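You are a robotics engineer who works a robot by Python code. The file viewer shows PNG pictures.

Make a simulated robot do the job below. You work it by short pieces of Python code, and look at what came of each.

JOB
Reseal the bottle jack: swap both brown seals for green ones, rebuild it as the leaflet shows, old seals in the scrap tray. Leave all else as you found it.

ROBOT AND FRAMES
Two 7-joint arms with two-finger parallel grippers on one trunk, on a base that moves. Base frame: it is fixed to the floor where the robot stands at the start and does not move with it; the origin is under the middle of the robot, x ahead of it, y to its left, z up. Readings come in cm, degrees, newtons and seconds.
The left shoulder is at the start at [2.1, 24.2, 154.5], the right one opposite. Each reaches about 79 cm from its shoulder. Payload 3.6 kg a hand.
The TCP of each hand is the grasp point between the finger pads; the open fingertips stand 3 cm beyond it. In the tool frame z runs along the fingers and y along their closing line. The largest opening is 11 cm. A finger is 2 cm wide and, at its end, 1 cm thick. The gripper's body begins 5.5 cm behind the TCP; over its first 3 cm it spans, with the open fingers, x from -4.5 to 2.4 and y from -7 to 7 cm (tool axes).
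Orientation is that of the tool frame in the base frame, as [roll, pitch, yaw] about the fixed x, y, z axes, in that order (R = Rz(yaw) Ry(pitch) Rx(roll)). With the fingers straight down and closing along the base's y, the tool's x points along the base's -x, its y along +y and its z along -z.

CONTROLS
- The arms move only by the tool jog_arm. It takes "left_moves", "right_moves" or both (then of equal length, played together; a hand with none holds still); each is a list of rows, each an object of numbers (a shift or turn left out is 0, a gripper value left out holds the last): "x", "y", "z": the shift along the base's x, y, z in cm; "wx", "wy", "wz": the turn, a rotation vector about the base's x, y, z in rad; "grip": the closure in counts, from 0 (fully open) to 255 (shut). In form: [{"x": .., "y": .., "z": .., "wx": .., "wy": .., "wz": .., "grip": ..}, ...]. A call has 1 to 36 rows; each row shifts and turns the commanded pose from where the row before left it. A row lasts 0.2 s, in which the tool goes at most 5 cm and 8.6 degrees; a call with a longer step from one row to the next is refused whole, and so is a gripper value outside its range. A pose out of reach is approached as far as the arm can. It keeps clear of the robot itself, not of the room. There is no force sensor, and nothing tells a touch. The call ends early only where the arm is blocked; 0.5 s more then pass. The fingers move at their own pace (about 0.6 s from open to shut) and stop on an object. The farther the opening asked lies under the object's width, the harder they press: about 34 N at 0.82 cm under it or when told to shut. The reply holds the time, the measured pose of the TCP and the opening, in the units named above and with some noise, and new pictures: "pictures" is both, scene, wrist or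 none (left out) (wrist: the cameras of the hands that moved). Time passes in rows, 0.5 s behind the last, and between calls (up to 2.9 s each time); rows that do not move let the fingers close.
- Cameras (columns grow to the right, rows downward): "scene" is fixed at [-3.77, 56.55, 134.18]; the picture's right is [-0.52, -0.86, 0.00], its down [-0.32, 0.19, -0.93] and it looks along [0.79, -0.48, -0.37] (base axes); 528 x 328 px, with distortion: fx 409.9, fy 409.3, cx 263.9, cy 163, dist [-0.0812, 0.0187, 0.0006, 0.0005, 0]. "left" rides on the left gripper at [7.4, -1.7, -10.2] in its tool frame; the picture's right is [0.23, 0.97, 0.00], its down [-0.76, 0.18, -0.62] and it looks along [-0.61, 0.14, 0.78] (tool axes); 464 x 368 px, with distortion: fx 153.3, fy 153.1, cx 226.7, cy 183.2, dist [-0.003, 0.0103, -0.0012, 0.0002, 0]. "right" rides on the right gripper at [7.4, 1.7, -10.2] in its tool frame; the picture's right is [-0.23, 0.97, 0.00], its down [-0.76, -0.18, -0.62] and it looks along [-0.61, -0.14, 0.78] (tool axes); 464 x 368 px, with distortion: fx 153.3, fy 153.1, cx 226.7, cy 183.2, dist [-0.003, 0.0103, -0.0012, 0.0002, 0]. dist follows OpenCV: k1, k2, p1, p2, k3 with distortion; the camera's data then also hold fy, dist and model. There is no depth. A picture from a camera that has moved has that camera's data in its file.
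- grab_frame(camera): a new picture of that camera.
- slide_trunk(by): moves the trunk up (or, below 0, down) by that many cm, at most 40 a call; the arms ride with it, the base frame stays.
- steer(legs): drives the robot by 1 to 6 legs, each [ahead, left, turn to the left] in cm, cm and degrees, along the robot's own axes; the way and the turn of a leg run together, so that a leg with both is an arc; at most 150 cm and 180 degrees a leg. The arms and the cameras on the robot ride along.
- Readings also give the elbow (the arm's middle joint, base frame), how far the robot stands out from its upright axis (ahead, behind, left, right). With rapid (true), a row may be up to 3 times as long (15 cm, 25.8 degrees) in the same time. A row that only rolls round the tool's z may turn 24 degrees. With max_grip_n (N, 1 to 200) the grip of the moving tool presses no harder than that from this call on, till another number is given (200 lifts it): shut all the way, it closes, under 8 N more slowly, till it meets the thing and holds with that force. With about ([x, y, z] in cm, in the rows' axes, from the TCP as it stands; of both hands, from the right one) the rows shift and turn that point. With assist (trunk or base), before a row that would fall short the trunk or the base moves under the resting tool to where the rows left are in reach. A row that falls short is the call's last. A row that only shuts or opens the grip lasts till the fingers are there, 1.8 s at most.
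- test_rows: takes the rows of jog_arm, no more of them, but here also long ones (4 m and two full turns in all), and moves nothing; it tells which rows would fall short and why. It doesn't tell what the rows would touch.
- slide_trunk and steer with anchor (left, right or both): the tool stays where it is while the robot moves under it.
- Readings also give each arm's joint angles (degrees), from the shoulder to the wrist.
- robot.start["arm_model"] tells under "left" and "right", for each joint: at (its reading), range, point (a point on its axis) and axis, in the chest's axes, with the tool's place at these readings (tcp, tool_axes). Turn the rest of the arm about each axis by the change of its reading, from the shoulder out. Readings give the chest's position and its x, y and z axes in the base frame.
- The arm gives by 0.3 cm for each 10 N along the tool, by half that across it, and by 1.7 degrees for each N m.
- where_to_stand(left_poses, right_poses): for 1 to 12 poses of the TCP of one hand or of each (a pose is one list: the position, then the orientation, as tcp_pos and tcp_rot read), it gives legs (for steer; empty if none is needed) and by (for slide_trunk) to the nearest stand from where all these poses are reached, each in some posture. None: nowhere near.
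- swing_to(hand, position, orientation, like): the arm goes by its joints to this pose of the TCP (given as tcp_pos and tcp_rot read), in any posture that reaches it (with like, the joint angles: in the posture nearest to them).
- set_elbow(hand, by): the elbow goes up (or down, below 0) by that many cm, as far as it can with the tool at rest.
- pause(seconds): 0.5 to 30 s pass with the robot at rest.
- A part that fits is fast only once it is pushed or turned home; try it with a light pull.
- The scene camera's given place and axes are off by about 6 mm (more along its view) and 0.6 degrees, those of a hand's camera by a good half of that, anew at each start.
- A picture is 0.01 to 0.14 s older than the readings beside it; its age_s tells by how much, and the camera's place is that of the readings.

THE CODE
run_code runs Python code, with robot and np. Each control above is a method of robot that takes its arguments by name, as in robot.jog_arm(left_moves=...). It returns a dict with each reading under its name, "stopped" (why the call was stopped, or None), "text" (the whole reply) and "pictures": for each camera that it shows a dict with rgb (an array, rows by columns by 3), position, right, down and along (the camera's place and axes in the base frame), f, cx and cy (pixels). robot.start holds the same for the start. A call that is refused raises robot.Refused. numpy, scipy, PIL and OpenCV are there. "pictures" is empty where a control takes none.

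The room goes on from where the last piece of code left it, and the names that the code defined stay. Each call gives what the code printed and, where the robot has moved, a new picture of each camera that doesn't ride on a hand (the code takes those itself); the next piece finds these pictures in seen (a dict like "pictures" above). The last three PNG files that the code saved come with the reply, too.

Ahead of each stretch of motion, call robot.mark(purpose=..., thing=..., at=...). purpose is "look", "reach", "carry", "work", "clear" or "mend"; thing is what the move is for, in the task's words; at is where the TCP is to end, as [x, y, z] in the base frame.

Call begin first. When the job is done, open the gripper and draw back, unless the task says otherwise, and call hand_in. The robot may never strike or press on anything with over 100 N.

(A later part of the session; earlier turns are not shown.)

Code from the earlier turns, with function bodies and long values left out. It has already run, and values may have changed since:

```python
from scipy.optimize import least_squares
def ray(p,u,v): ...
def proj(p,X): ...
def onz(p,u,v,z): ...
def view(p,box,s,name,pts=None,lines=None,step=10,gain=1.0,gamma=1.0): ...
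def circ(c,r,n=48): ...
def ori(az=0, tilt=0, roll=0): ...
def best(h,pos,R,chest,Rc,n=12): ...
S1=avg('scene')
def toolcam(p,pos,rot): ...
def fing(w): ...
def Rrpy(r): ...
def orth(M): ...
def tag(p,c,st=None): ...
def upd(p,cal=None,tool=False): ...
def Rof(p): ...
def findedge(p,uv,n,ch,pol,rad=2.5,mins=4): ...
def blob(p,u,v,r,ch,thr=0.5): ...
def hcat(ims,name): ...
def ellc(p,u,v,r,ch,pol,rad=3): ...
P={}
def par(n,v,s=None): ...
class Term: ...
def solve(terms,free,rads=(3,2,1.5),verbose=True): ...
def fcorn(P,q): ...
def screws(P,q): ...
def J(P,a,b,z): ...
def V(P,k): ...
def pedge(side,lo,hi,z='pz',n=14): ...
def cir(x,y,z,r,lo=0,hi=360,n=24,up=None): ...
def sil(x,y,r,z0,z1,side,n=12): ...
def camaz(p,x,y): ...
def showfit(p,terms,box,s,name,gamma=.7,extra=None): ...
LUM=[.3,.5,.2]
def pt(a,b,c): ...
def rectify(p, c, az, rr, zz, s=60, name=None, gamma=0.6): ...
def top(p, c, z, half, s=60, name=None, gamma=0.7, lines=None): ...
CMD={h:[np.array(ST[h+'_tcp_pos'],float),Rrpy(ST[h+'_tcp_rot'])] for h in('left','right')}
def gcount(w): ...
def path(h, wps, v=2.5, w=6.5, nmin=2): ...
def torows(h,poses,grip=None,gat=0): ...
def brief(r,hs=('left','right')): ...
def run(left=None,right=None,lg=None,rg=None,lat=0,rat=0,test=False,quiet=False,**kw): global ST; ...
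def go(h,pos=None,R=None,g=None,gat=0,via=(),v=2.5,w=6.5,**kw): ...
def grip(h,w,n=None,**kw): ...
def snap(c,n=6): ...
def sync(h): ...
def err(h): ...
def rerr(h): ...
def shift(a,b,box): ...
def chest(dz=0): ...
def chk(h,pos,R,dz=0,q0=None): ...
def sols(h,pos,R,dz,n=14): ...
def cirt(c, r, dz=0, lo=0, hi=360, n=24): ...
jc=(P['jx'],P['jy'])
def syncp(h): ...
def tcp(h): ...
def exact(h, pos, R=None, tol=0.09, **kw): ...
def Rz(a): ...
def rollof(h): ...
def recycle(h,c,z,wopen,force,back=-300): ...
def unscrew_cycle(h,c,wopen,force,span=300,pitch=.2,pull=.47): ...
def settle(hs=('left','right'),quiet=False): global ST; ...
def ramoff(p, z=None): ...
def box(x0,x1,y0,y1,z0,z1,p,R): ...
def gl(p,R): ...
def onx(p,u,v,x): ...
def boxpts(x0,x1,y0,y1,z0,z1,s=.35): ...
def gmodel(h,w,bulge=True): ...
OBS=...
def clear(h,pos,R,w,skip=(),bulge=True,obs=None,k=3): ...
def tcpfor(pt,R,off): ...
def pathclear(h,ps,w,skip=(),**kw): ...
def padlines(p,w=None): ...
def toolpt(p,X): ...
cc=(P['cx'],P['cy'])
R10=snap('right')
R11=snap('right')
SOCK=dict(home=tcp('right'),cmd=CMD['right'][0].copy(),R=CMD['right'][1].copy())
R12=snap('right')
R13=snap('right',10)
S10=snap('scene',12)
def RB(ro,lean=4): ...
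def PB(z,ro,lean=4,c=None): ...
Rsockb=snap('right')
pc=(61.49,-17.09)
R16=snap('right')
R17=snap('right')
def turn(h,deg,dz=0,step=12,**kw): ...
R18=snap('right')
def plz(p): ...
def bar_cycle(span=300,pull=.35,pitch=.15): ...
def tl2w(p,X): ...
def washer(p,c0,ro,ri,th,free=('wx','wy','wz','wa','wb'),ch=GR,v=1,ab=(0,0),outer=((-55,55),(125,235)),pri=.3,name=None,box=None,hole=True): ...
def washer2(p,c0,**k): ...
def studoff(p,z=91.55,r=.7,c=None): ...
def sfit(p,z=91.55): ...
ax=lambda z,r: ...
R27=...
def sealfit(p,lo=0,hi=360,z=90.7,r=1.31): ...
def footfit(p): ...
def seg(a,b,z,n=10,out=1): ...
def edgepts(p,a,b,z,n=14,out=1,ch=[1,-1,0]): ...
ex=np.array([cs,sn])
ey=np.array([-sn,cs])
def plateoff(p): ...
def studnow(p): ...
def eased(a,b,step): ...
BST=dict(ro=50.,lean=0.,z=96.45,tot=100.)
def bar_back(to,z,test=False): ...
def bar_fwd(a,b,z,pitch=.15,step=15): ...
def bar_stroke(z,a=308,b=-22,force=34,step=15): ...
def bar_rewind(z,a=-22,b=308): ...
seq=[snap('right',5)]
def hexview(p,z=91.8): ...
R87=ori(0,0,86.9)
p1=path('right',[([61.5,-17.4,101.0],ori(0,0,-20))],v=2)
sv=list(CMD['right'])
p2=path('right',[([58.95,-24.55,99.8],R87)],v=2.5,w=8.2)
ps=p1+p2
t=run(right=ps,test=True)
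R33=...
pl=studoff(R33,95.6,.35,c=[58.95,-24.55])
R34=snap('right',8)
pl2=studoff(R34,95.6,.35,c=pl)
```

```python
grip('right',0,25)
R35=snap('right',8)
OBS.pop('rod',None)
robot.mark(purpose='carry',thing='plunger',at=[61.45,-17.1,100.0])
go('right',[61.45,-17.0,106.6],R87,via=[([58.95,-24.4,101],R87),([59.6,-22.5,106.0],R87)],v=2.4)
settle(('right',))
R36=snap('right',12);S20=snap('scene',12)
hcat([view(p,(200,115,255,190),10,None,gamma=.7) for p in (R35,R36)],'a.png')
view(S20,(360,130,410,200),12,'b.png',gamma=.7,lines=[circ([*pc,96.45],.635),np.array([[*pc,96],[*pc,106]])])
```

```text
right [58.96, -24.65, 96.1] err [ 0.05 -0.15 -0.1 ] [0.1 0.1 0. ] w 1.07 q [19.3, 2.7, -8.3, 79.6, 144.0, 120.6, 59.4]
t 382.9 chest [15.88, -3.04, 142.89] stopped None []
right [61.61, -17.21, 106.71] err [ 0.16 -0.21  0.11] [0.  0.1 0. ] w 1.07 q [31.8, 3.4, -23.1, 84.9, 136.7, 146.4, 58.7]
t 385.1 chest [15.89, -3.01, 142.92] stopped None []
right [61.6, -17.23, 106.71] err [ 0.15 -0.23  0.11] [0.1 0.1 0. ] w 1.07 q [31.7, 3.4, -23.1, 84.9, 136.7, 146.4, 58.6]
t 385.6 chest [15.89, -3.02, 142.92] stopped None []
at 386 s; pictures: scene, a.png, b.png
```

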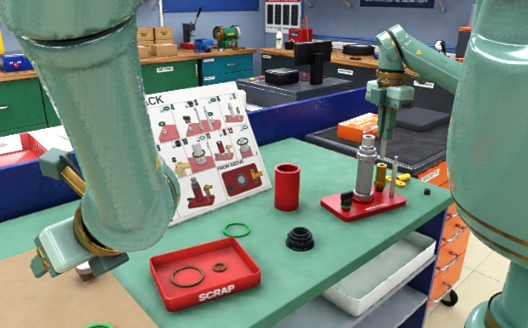

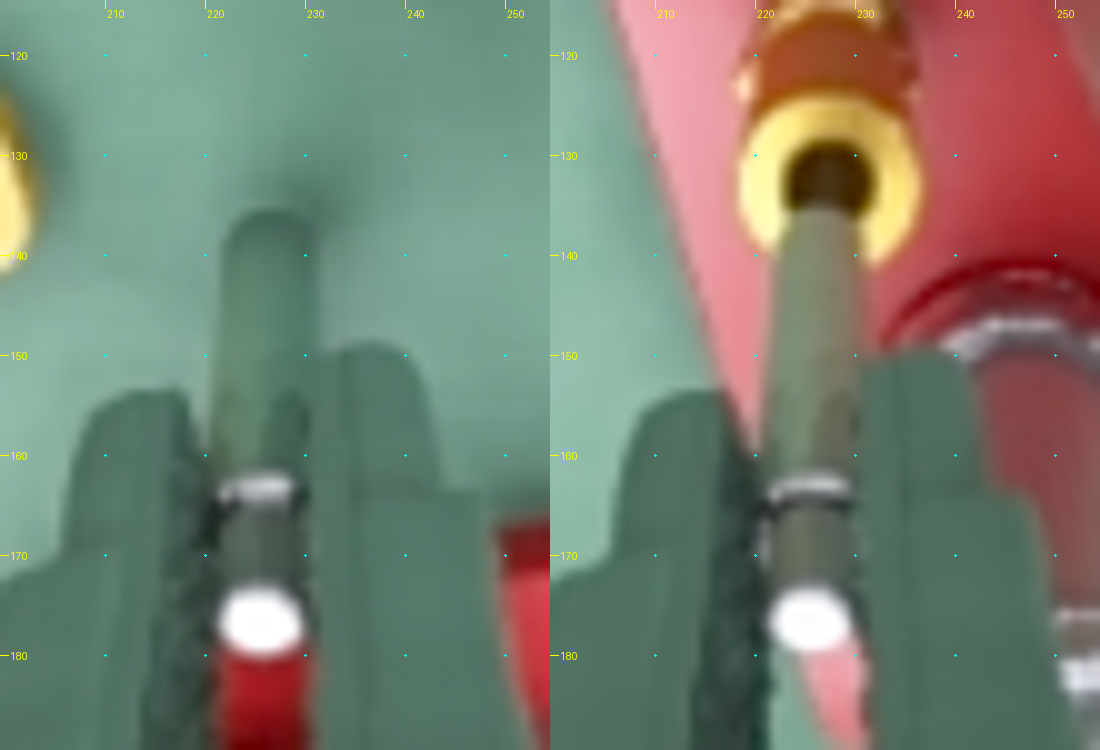

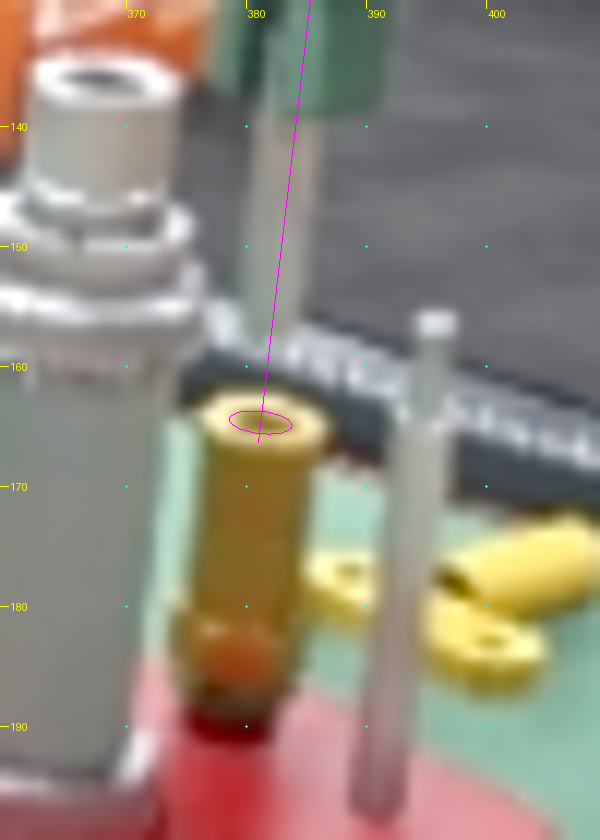

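```python
def borefit(p,lo=-100,hi=100):
    par('ux',pc[0]);par('uy',pc[1]);par('uz',96.45);a=camaz(p,*pc)
    solve([Term(p,cir('ux','uy','uz',.635,a+lo,a+hi,16),ch=LUM,pol=1),Term(p,cir('ux','uy','uz',1.22,a+55,a+115,6),ch=[1,1,-2],pol=-1),Term(p,cir('ux','uy','uz',1.22,a-115,a-55,6),ch=[1,1,-2],pol=-1)],['ux','uy'],(3,2,1.5),0);return np.array([P['ux'],P['uy']])
b36=borefit(R36);print(b36)
def footP(p,ch,pol,L=8.2,span=70):
    f=tl2w(p,[0,0,L]);par('ux',f[0]);par('uy',f[1]);par('uz',f[2]);a=camaz(p,f[0],f[1])
    T=[Term(p,cir('ux','uy','uz',.56,a-span,a+span,12),ch=ch,pol=pol)]
    solve(T,['ux','uy'],(3,2,1.5),0);return np.array([P['ux'],P['uy'],P['uz']])
f35=footP(R35,LUM,1,span=85);f36=footP(R36,LUM,-1,span=45)
print(toolpt(R35,f35),toolpt(R36,f36),f36)
view(R36,(210,115,245,160),18,'a.png',gamma=.7,lines=[circ([*b36,96.45],.635),circ([*b36,96.45],1.22),circ(f36,.56)],step=5)
```

```text
[ 61.45540638 -17.26484565]
[-5.64190814e-03  3.05011853e-02  8.20006308e+00] [ 1.08095193e-02 -3.49263884e-03  8.19997504e+00] [ 61.58938621 -17.22591791  98.51002498]
at 386 s; pictures: a.png
```

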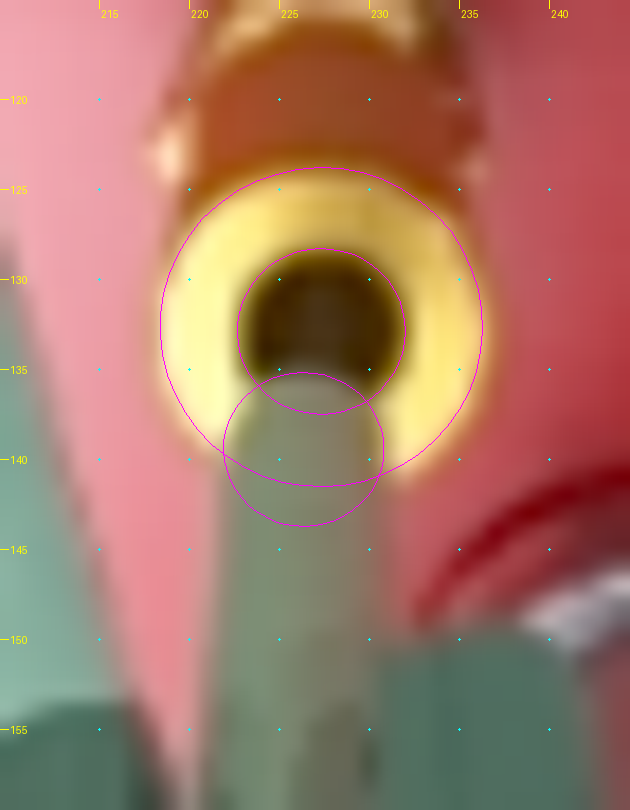

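```python
FP=np.array([0,.01,8.2])
go('right',[61.34,-17.04,104.95],R87,v=.8);settle(('right',))
R37=snap('right',12)
def borefit2(p):
    par('ux',pc[0]);par('uy',pc[1]-.1);par('uz',96.45);a=camaz(p,*pc)
    solve([Term(p,cir('ux','uy','uz',1.22,a-115,a+115,24),ch=[0,1,0],pol=-1)],['ux','uy'],(3,2,1.5),0);return np.array([P['ux'],P['uy']])
print(borefit2(R36),borefit2(R37),borefit2(R37)-borefit2(R36)+b36,tl2w(R37,FP))
view(R37,(210,115,245,160),18,'a.png',gamma=.7,lines=[circ([*borefit2(R37),96.45],.635),circ([*borefit2(R37),96.45],1.22),circ(tl2w(R37,FP),.56)],step=5)
```

```text
right [61.41, -17.12, 105.03] err [ 0.07 -0.08  0.08] [0.1 0.1 0. ] w 1.07 q [29.7, 1.8, -21.0, 83.8, 136.6, 142.3, 59.4]
t 386.8 chest [15.89, -3.03, 142.92] stopped None []
right [61.38, -17.13, 105.03] err [ 0.04 -0.09  0.08] [0.1 0.1 0. ] w 1.07 q [29.7, 1.6, -20.9, 83.6, 136.6, 142.1, 59.5]
t 387.3 chest [15.89, -3.03, 142.92] stopped None []
[ 61.45708408 -17.23361477] [ 61.44149044 -17.12879779] [ 61.43981274 -17.16002867] [ 61.35649786 -17.11439456  96.83004243]
at 387 s; pictures: scene, a.png
```

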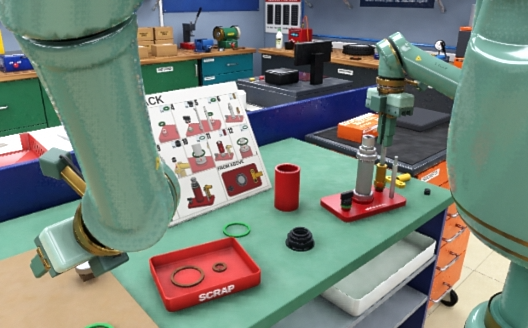

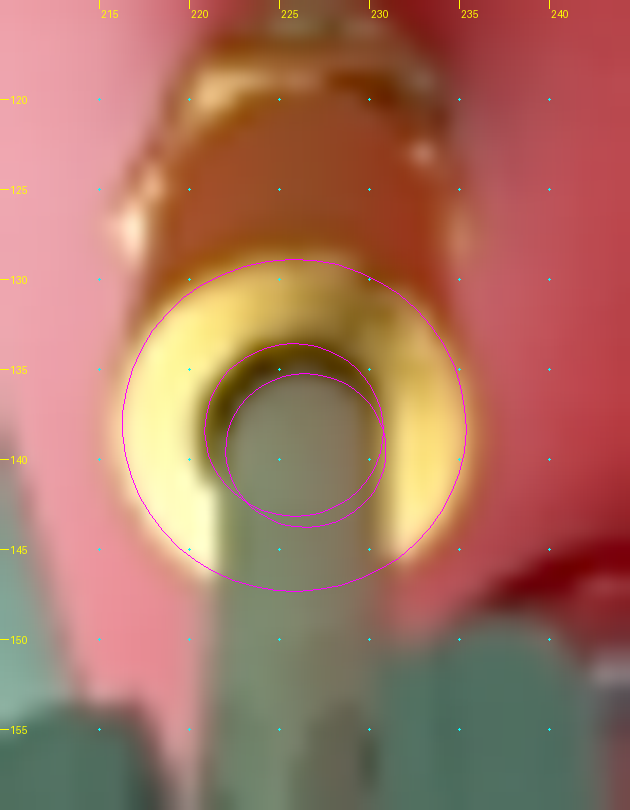

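```python
robot.mark(purpose='work',thing='plunger',at=[61.42,-17.1,99.8])
go('right',[61.41,-17.06,104.1],R87,via=[([61.41,-17.06,104.8],R87)],v=.3)
e=tcp('right')[2]-CMD['right'][0][2]
if e<.25:
    go('right',[61.41,-17.08,99.75],R87,v=1.0)
R38=snap('right',10);S21=snap('scene',12)
view(R38,(190,110,270,200),8,'a.png',gamma=.7)
view(S21,(360,130,410,200),12,'b.png',gamma=.7)
```

```text
right [61.45, -17.19, 104.2] err [ 0.04 -0.13  0.1 ] [0.1 0.1 0. ] w 1.07 q [29.0, 0.6, -19.6, 82.3, 136.7, 139.4, 59.9]
t 388.7 chest [15.89, -3.03, 142.92] stopped None []
right [61.39, -17.08, 99.98] err [-0.02  0.    0.23] [ 0.2 -0.   0. ] w 1.07 q [26.4, -3.1, -14.9, 76.1, 138.9, 126.8, 63.7]
t 390.1 chest [15.84, -3.01, 142.85] stopped None []
at 390 s; pictures: scene, a.png, b.png
```

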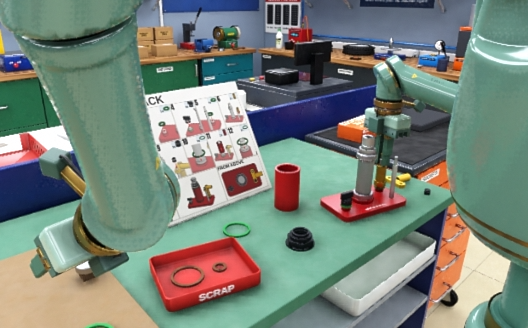

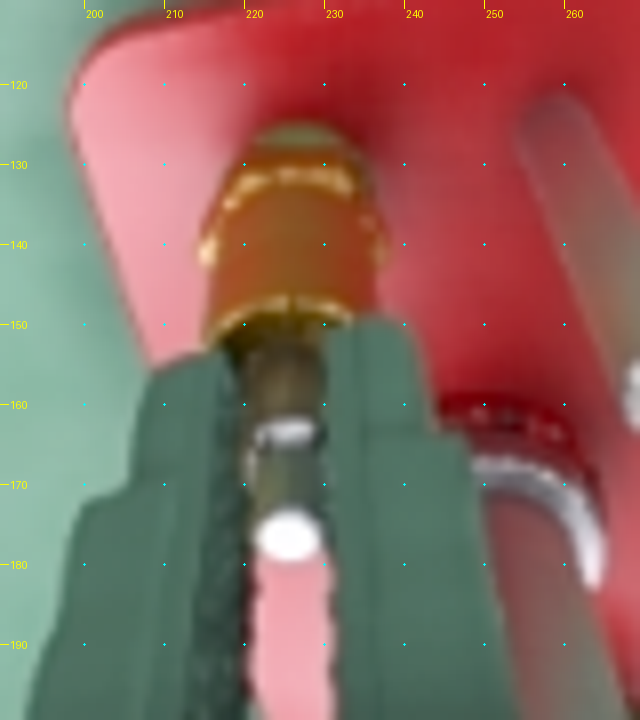

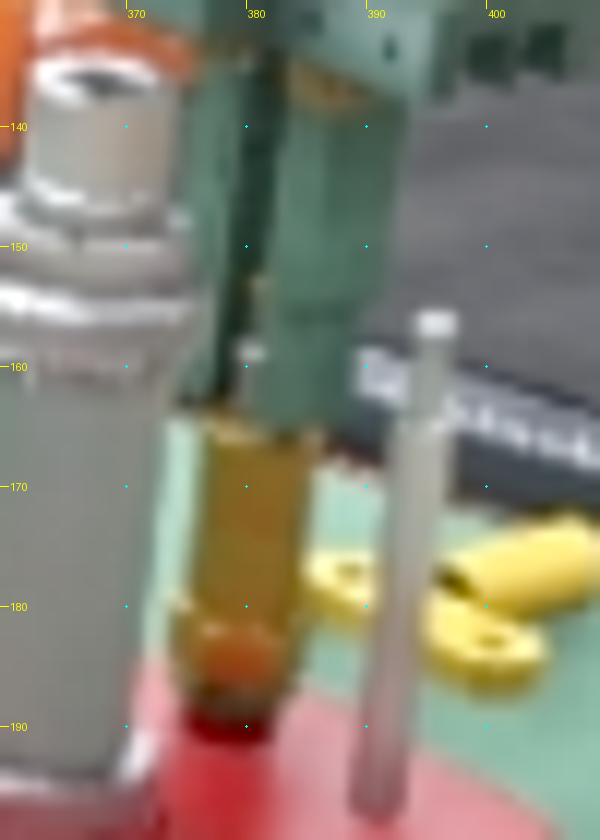

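```python
print(SOCK)
OBS['rod']=(pc[0],pc[1],.55,96,99.55)
robot.mark(purpose='reach',thing='yellow socket',at=[64.64,-29.52,91.26])
grip('right',3.5,quiet=True)
ps=path('right',[([61.35,-19.8,100.2],R87),([63.5,-26,97.5],R87),([64.62,-29.4,94.2],R87)],v=2.4)
print(pathclear('right',ps,3.5))
t=run(right=ps,test=True)
if 'every row' in t:
    run(right=ps);settle(('right',))
    R39=snap('right',10);S22=snap('scene',12)
    hcat([top(p,[64.6,-28],89.0,5,70) for p in (R39,Rsockb)],'a.png');print(Rsockb['tp'])
    hcat([view(p,(165,100,285,210),6,None,gamma=.7) for p in (R39,Rsockb)],'c.png')
    hcat([rectify(p,pc,camaz(S1,*pc),(-2.5,5.5),(88.5,101.5),50) for p in (S22,S10)],'b.png')
```

```text
{'home': array([ 59.16, -19.78, 101.41]), 'cmd': array([ 59.12, -19.7 , 101.35]), 'R': array([[-5.40788130e-02, -9.98536670e-01,  1.22285474e-16],
       [-9.98536670e-01,  5.40788130e-02, -6.62274452e-18],
       [ 0.00000000e+00, -1.22464680e-16, -1.00000000e+00]]), 'park': array([ 64.64, -29.52,  91.26]), 'parkR': array([[-5.40788130e-02, -9.98536670e-01,  1.22285474e-16],
       [-9.98536670e-01,  5.40788130e-02, -6.62274452e-18],
       [ 0.00000000e+00, -1.22464680e-16, -1.00000000e+00]])}
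[((0.66, 'fing', 'barrel'), 0), ((1.44, 'fing', 'barrel'), 1), ((2.63, 'fing', 'barrel'), 2)]
8 rows: every row is in reach
right [64.67, -29.63, 94.15] err [ 0.05 -0.23 -0.05] [0.2 0.1 0. ] w 3.49 q [31.7, 0.1, 5.3, 56.2, 144.3, 105.2, 55.3]
t 392.8 chest [15.89, -3.06, 142.92] stopped None []
right [64.66, -29.59, 94.17] err [ 0.04 -0.19 -0.03] [ 0.2 -0.   0. ] w 3.49 q [31.7, 0.0, 5.3, 56.3, 144.3, 105.3, 55.4]
t 393.3 chest [15.89, -3.04, 142.92] stopped None []
[ 64.57 -29.7   94.95]
at 393 s; pictures: scene, a.png, c.png, b.png
```

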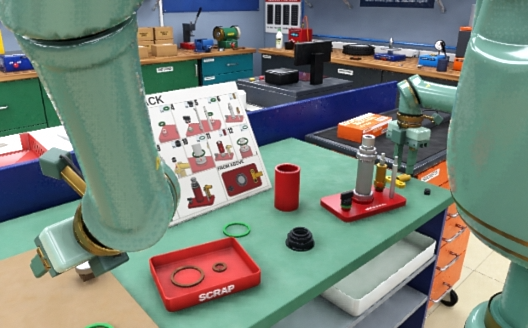

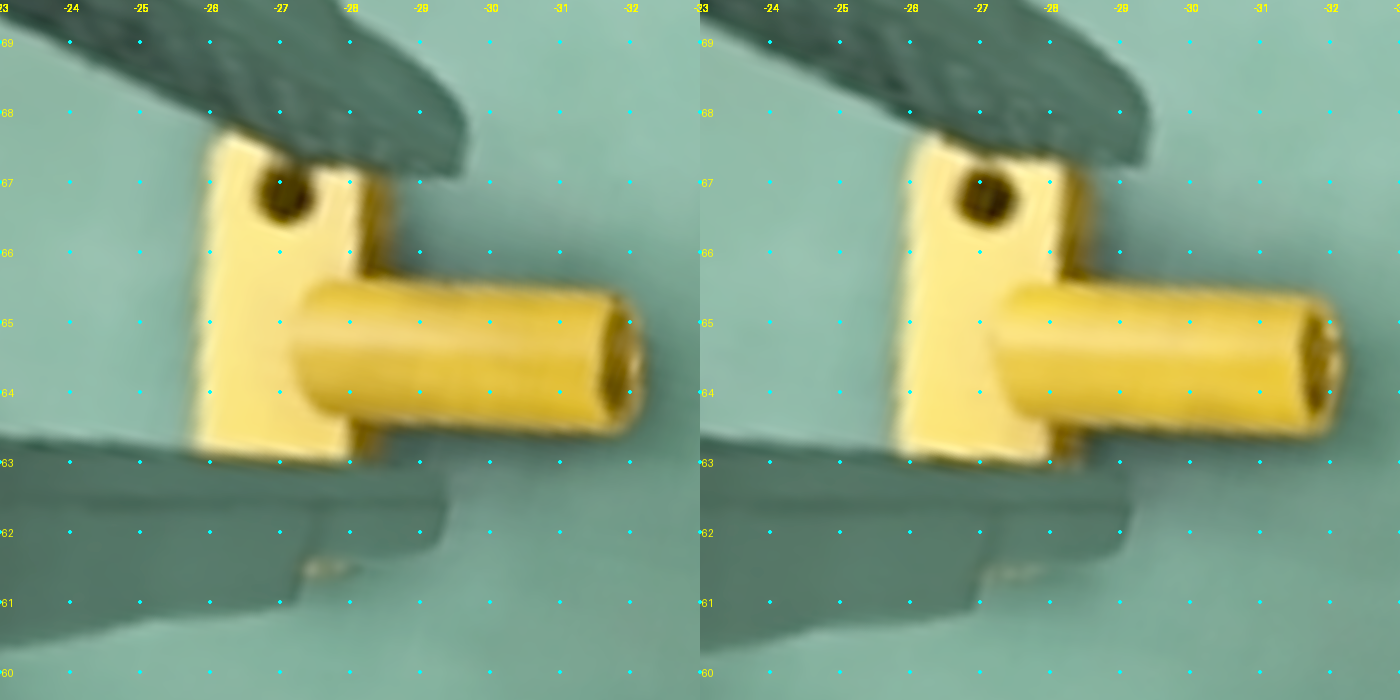

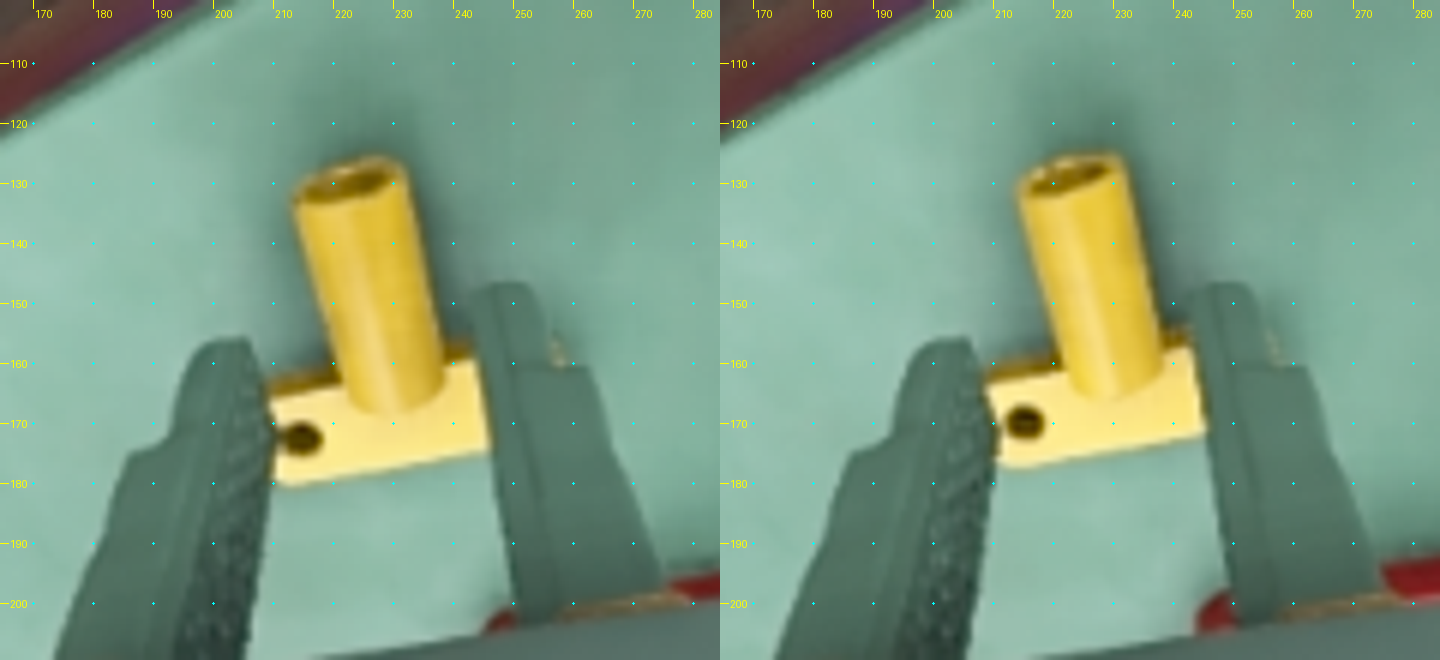

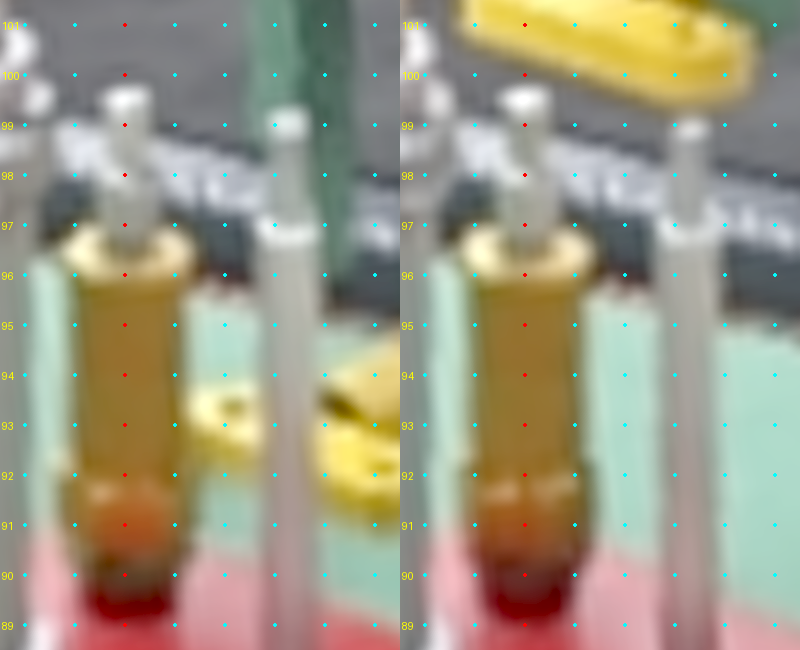

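```python
go('right',[64.62,-29.4,91.3],R87,v=1.3)
R40=snap('right',8)
grip('right',0,25)
R41=snap('right',10)
hcat([view(p,(175,115,285,215),5,None,gamma=.7) for p in (R40,R41,R11)],'a.png')
for n in ('R10','R11','R12','R13'): print(n,globals()[n]['tp'])
```

```text
right [64.67, -29.42, 91.42] err [ 0.05 -0.02  0.12] [0.2 0.1 0. ] w 3.49 q [33.7, -2.2, 11.1, 48.0, 143.2, 95.9, 57.1]
t 394.5 chest [15.89, -3.04, 142.86] stopped None []
right [64.85, -29.43, 91.25] err [ 0.23 -0.03 -0.05] [0.1 0.1 0. ] w 1.95 q [33.8, -2.2, 11.2, 47.6, 143.2, 95.6, 57.2]
t 395.9 chest [15.9, -3.04, 142.86] stopped None []
R10 [ 59.15 -19.73 101.39]
R11 [ 59.16 -19.78 101.41]
R12 [ 59.12 -19.75 102.04]
R13 [ 59.03 -19.71 104.14]
at 396 s; pictures: scene, a.png
```

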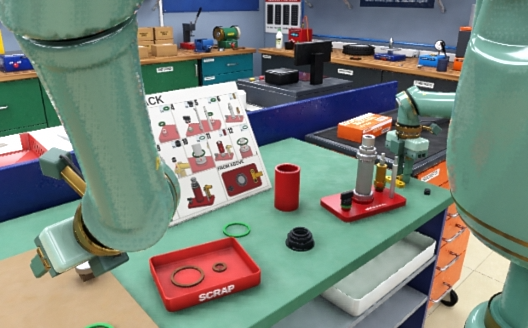

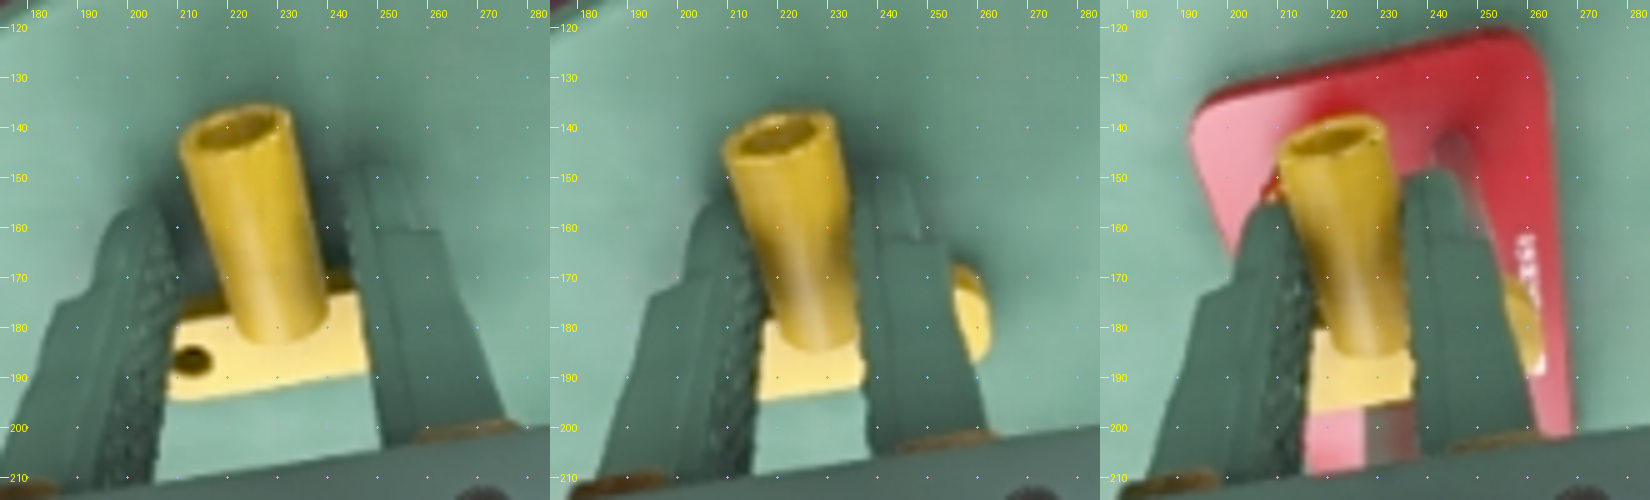

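```python
robot.mark(purpose='carry',thing='yellow socket',at=[59.15,-19.65,101.4])
ps=path('right',[([64.6,-29.3,95],R87),([61.5,-25.0,103.6],R87),([59.05,-19.5,104.1],R87)],v=2.6)
t=run(right=ps,test=True)
if 'every row' in t:
    run(right=ps);settle(('right',))
    R42=snap('right',12);S23=snap('scene',16)
    hcat([view(p,(175,105,285,215),7,None,gamma=.7) for p in (R42,R13)],'a.png')
    hcat([view(p,(365,135,415,175),14,None,gamma=.7,step=5) for p in (S23,S10)],'b.png')
```

```text
9 rows: every row is in reach
right [59.21, -19.58, 103.85] err [ 0.16 -0.08 -0.25] [0.1 0.1 0. ] w 1.95 q [22.6, -2.5, -11.2, 89.8, 124.0, 145.5, 47.0]
t 398.2 chest [15.9, -3.04, 142.85] stopped None []
right [59.24, -19.55, 103.9] err [ 0.19 -0.05 -0.2 ] [0.1 0.1 0. ] w 1.95 q [22.7, -2.5, -11.2, 89.7, 124.0, 145.6, 46.9]
t 398.7 chest [15.9, -3.04, 142.85] stopped None []
at 399 s; pictures: scene, a.png, b.png
```

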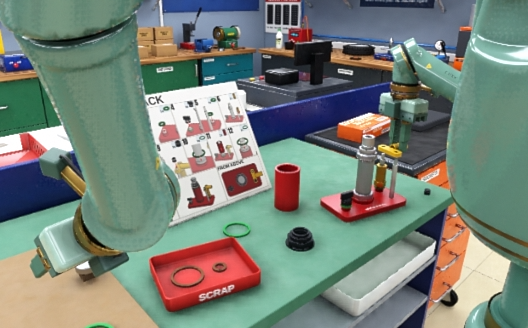

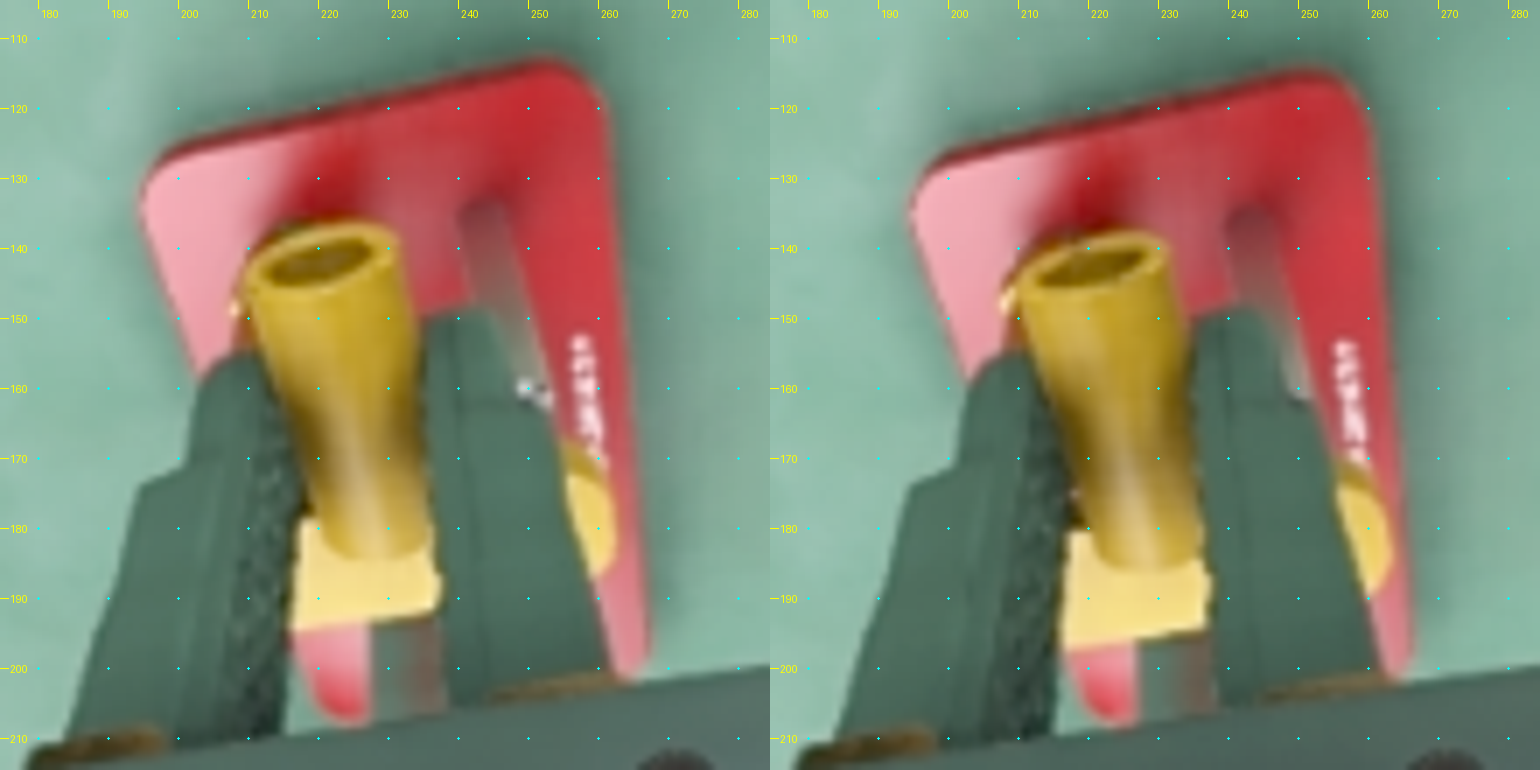

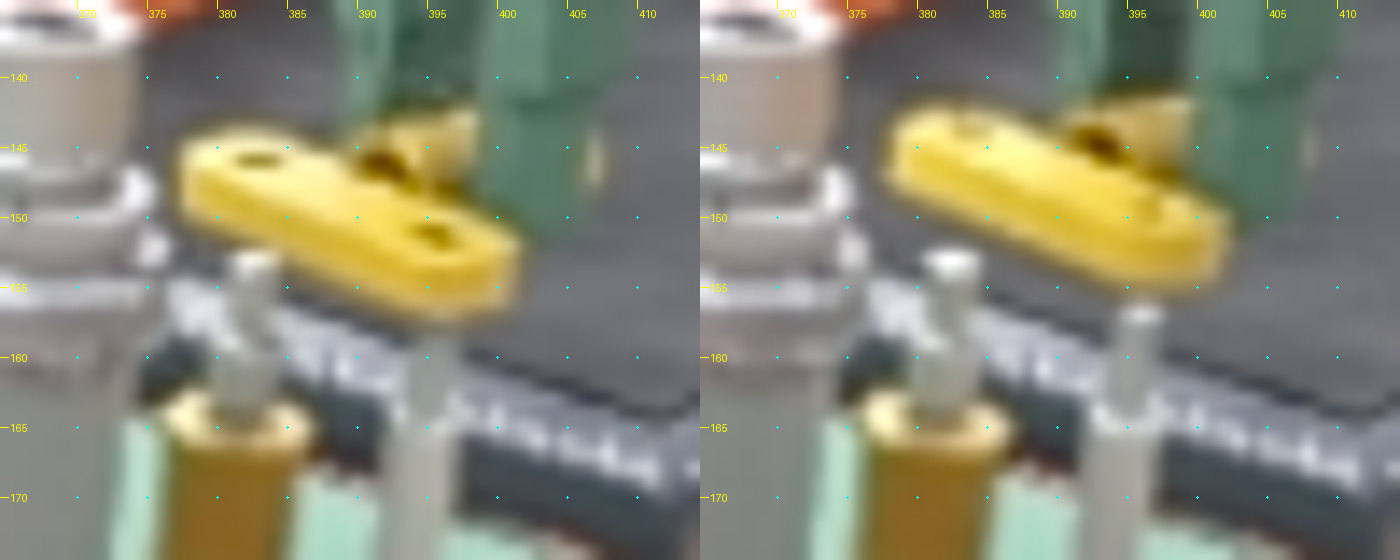

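```python
def plateoff2(p,A=((65.05,-15.5),(64.93,-18)),B=((63,-20.28),(57,-19.95)),z=89.4):
    a=edgepts(p,*A,z,out=-1);b=edgepts(p,*B,z,out=-1)
    return np.array([np.median((a[:,:2]-pc)@ex),np.median((b[:,:2]-pc)@ey)])
for p in (R27,R42,R13,R12,R11): print(p['tp'],plateoff2(p).round(2))
im=[]
for p,zt in ((R40,88.9),(R41,88.9),(R42,R42['tp'][2]-2.35),(R11,99.1)):
    c=p['tp'][:2]+[0,2];im.append(top(p,c,zt,4,48,lines=[tl2w(p,[[-2.7,-3,2.35],[-2.7,3,2.35]]),tl2w(p,[[0,0,2.35],[-5,0,2.35]])]))
hcat(im,'a.png')
def sockedge(p,zt):
    out=[]
    for pol,x0,ys in ((-1,-3.7,np.linspace(-.6,.6,7)),):
        X=tl2w(p,[[x0,y,0] for y in ys]);X[:,2]=zt;uv=proj(p,X);nn=proj(p,X+p['tR']@[-.1,0,0])-uv;nn/=np.linalg.norm(nn,axis=1)[:,None]
        e=findedge(p,uv,nn,[1,1,-2],-1,rad=4);e=e[~np.isnan(e[:,0])];out.append(np.array([toolpt(p,onz(p,*q,zt)) for q in e]))
    return out[0]
for p,zt in ((R40,88.9),(R41,88.9),(R42,R42['tp'][2]-2.35),(R11,99.1),(R10,99.1)):
    e=sockedge(p,zt);print(e[:,0].round(2),e[0,2].round(2))
h=studoff
par('ux',66.85);par('uy',-27.05);par('uz',88.9);solve([Term(R40,cir('ux','uy','uz',.42),ch=LUM,pol=1)],['ux','uy'],(3,2,1.5),1);print(toolpt(R40,[P['ux'],P['uy'],88.9]))
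```

```text
[ 61.56 -17.   105.79] [ 3.51 -3.06]
[ 59.24 -19.55 103.9 ] [ 3.58 -3.28]
[ 59.03 -19.71 104.14] [ 3.43 -3.23]
[ 59.12 -19.75 102.04] [ 3.51 -3.31]
[ 59.16 -19.78 101.41] [ 3.52 -3.28]
[-3.77 -3.76 -3.77 -3.76 -3.75 -3.75 -3.76] 2.53
[-3.75 -3.75 -3.75 -3.75 -3.74 -3.67 -3.51] 2.36
[-3.76 -3.77 -3.78 -3.78 -3.75 -3.66 -3.55] 2.36
[-4.09 -4.09 -4.07 -4.08 -4.05 -3.72 -3.45] 2.31
[-4.01 -4.   -4.01 -4.01 -4.   -4.02 -4.03] 2.29
ux=66.84(0.02), uy=-26.87(0.02)
[-2.65858915 -2.03459862  2.52574842]
at 399 s; pictures: a.png
```

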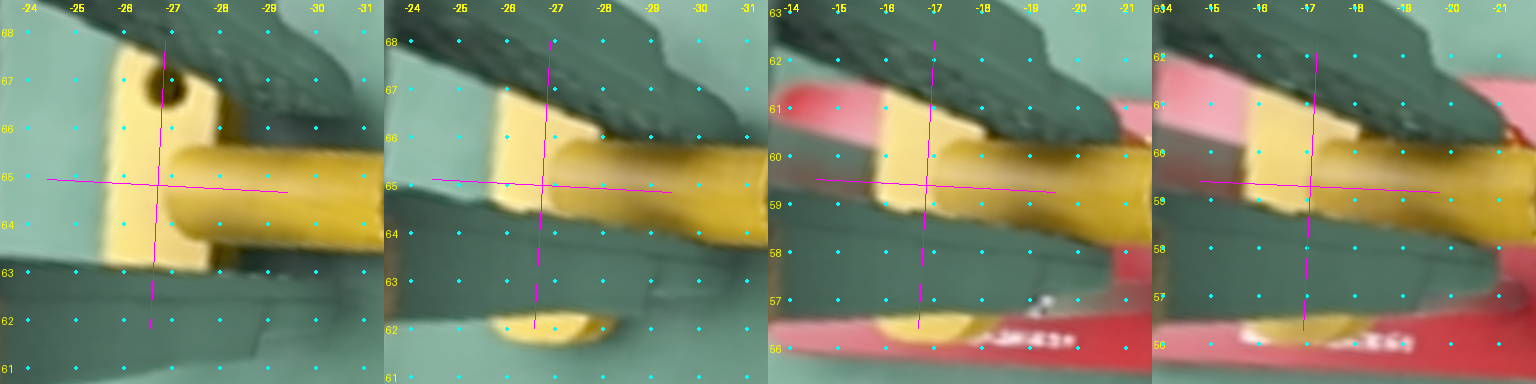

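```python
S23=snap('scene',30)
def blob(p,u,v,r,ch,pol):
    F=p['f32']@np.array(ch,float)*pol
    def f(x):
        U,V_=np.meshgrid(np.arange(int(u)-r,int(u)+r+2),np.arange(int(v)-r+1,int(v)+r+1))
        m=x[2]*np.exp(-((U-x[0])**2/(2*x[3]**2)+(V_-x[1])**2/(2*x[4]**2)))+x[5]+x[6]*(U-u)+x[7]*(V_-v)
        return (m-F[V_,U]).ravel()
    return least_squares(f,[u,v,50,1.2,.7,F[int(v),int(u)+r],0,0]).x[:2]
h1=blob(S23,382.2,145.9,2,LUM,-1);h2=blob(S23,394.8,151.2,2,LUM,-1)
t1=blob(S22,382.3,153,2,LUM,1);t2=blob(S22,395.8,156.6,2,LUM,1);t1b=blob(S23,381.8,153.2,2,LUM,1);t2b=blob(S21,395.8,156.6,2,LUM,1)
print(h1,h2,t1,t1b,t2,t2b)
def lat(p,uv,c):
    o,d=ray(p,*uv);n=np.array([-d[1],d[0]]);n/=np.linalg.norm(n);s=((np.array(c)-o[:2])@d[:2])/(d[:2]@d[:2])
    return round(float((o[:2]-c)@n),2),round(float(o[2]+s*d[2]),2),n.round(2)
for uv,c in ((h1,pc),(t1,pc),(t1b,pc),(h2,cc),(t2,cc),(t2b,cc)): print(lat(S23,uv,c))
print(plateoff2(R10))
hcat([rectify(p,(pc+cc)/2,camaz(S1,*pc),(-3.5,3.5),(96,104),90) for p in (S23,S10)],'a.png')
```

```text
[376.85016798 144.00028694] [395.71526267 151.32020884] [382.66483078 153.15426897] [ 329.53195085 -256.25022267] [395.96499547 156.60226846] [395.83424076 156.50601011]
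(1.62, 101.75, array([0.73, 0.68]))
(-0.01, 99.53, array([0.75, 0.67]))
(17.4, 181.61, array([0.62, 0.79]))
(0.17, 101.42, array([0.77, 0.64]))
(-0.04, 100.11, array([0.77, 0.64]))
(-0.01, 100.13, array([0.77, 0.64]))
[ 3.50085071 -3.26709154]
Traceback (most recent call last):
  File "code154", line 17, in <module>
    hcat([rectify(p,(pc+cc)/2,camaz(S1,*pc),(-3.5,3.5),(96,104),90) for p in (S23,S10)],'a.png')
                    ~~~~~~~^~
TypeError: unsupported operand type(s) for /: 'tuple' and 'int'
at 399 s; pictures: none, as the robot has not moved
```

```python
pc=np.array(pc);cc=np.array(cc);jc=np.array(jc)
mid=(pc+cc)/2
hcat([rectify(p,mid,camaz(S1,*mid),(-3.5,3.5),(96,104),100,gamma=1.2) for p in (S23,S10)],'a.png')
for uv,c in (((382.2,145.9),pc),((395.2,151.25),cc)): print(lat(S23,uv,c))
```

```text
(0.3, 101.39, array([0.74, 0.67]))
(0.29, 101.43, array([0.76, 0.64]))
at 399 s; pictures: a.png
```

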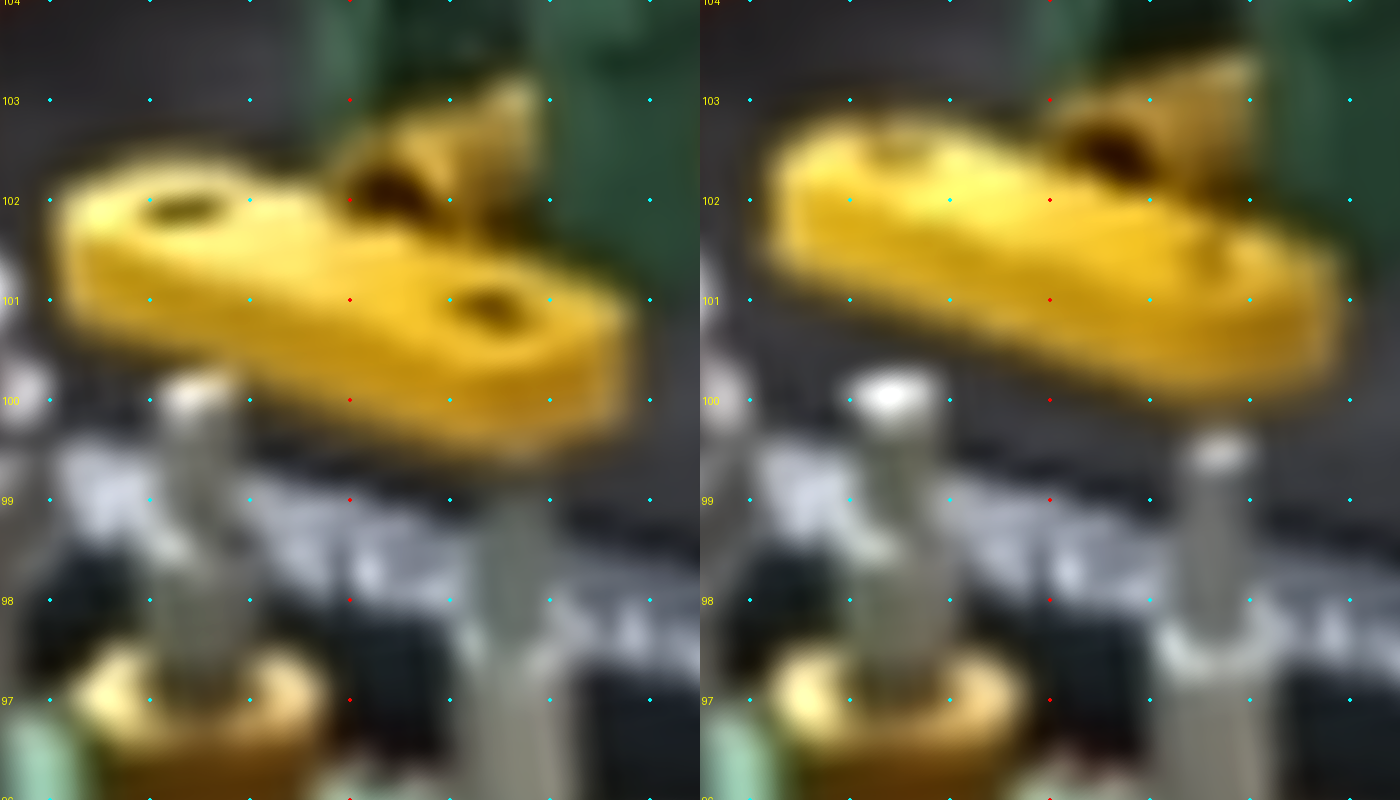

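```python
robot.mark(purpose='work',thing='yellow socket',at=[59.15,-19.7,101.5])
go('right',[59.05,-19.67,103.35],R87,via=[([59.04,-19.67,104.0],R87)],v=.25)
R43=snap('right',12);S24=snap('scene',24)
print(plateoff2(R43),sockedge(R43,R43['tp'][2]-2.35)[:,0].round(2))
hcat([rectify(p,mid,camaz(S1,*mid),(-3.5,3.5),(96,104),100,gamma=1.2) for p in (S24,S23)],'a.png')
```

```text
right [59.2, -19.72, 103.38] err [ 0.15 -0.05  0.03] [0.1 0.1 0. ] w 1.95 q [22.2, -3.0, -10.2, 89.2, 124.4, 143.6, 47.3]
t 400.2 chest [15.9, -3.03, 142.85] stopped None []
[ 3.57917449 -3.25841606] [-3.76 -3.77 -3.77 -3.77 -3.75 -3.66 -3.54]
at 400 s; pictures: scene, a.png
```

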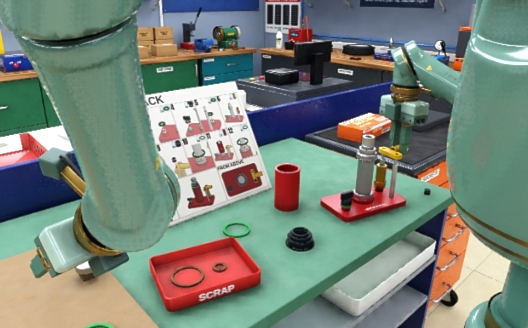

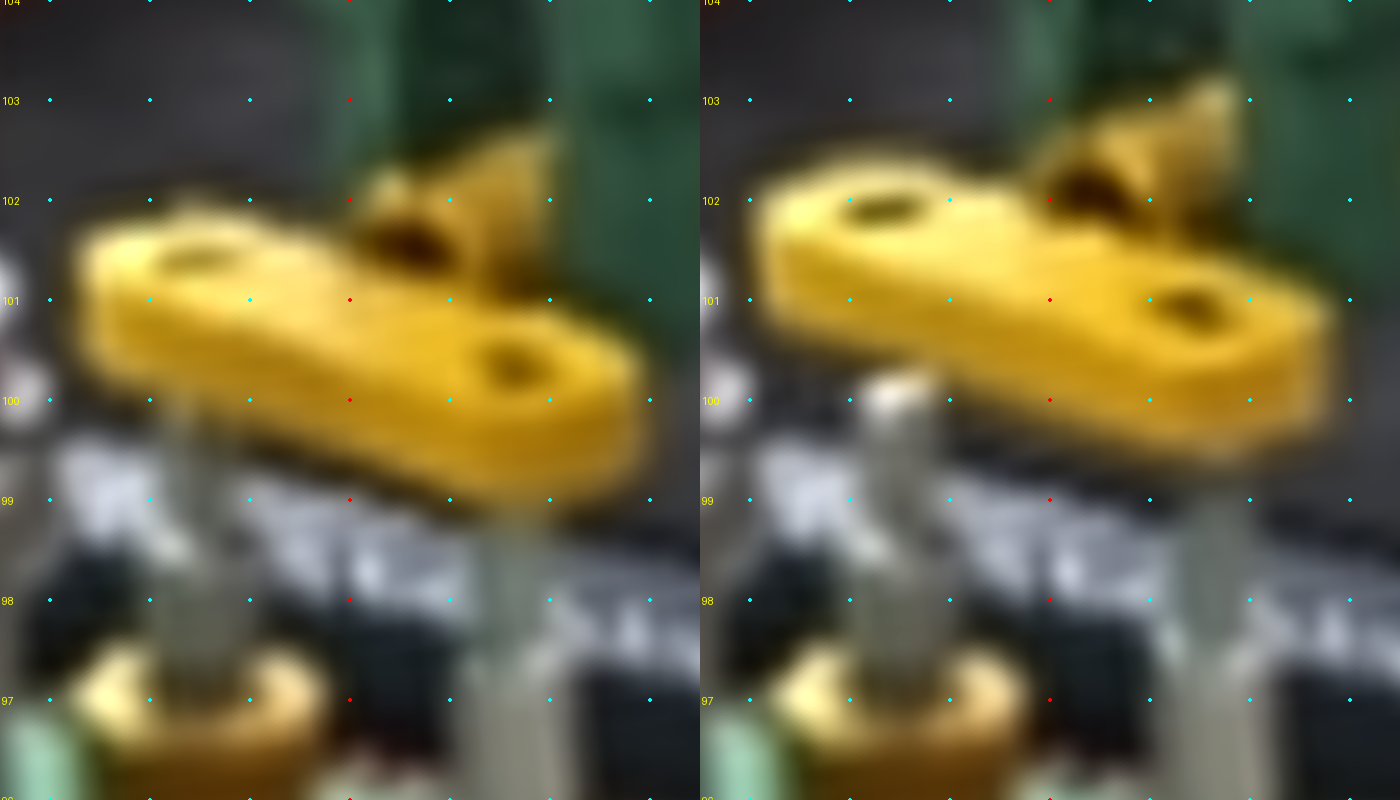

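```python
go('right',[59.05,-19.67,102.6],R87,v=.3)
R44=snap('right',8);ed=sockedge(R44,R44['tp'][2]-2.35)[:4,0].mean();e=tcp('right')[2]-102.6;print(ed,e)
if abs(ed+3.77)<.06 and e<.2:
    go('right',[59.07,-19.67,101.3],R87,v=.45)
    R44=snap('right',8);print(sockedge(R44,R44['tp'][2]-2.35)[:4,0].mean())
S25=snap('scene',24)
hcat([rectify(p,mid,camaz(S1,*mid),(-3.5,3.5),(96,104),100,gamma=1.2) for p in (S25,S24)],'a.png')
view(R44,(175,105,285,215),7,'b.png',gamma=.7)
```

```text
right [59.12, -19.83, 102.63] err [ 0.07 -0.16  0.03] [0.1 0.2 0. ] w 1.95 q [21.7, -4.0, -9.1, 88.2, 125.0, 141.1, 48.1]
t 401.3 chest [15.9, -3.03, 142.85] stopped None []
-3.7617787226480734 0.030000000000001137
right [59.17, -19.69, 101.55] err [ 0.1  -0.02  0.25] [0.4 0.2 0. ] w 1.97 q [21.2, -5.4, -7.1, 86.3, 126.2, 136.7, 49.3]
t 402.3 chest [15.65, -2.99, 143.03] stopped None []
-3.8728315883183275
at 402 s; pictures: scene, a.png, b.png
```

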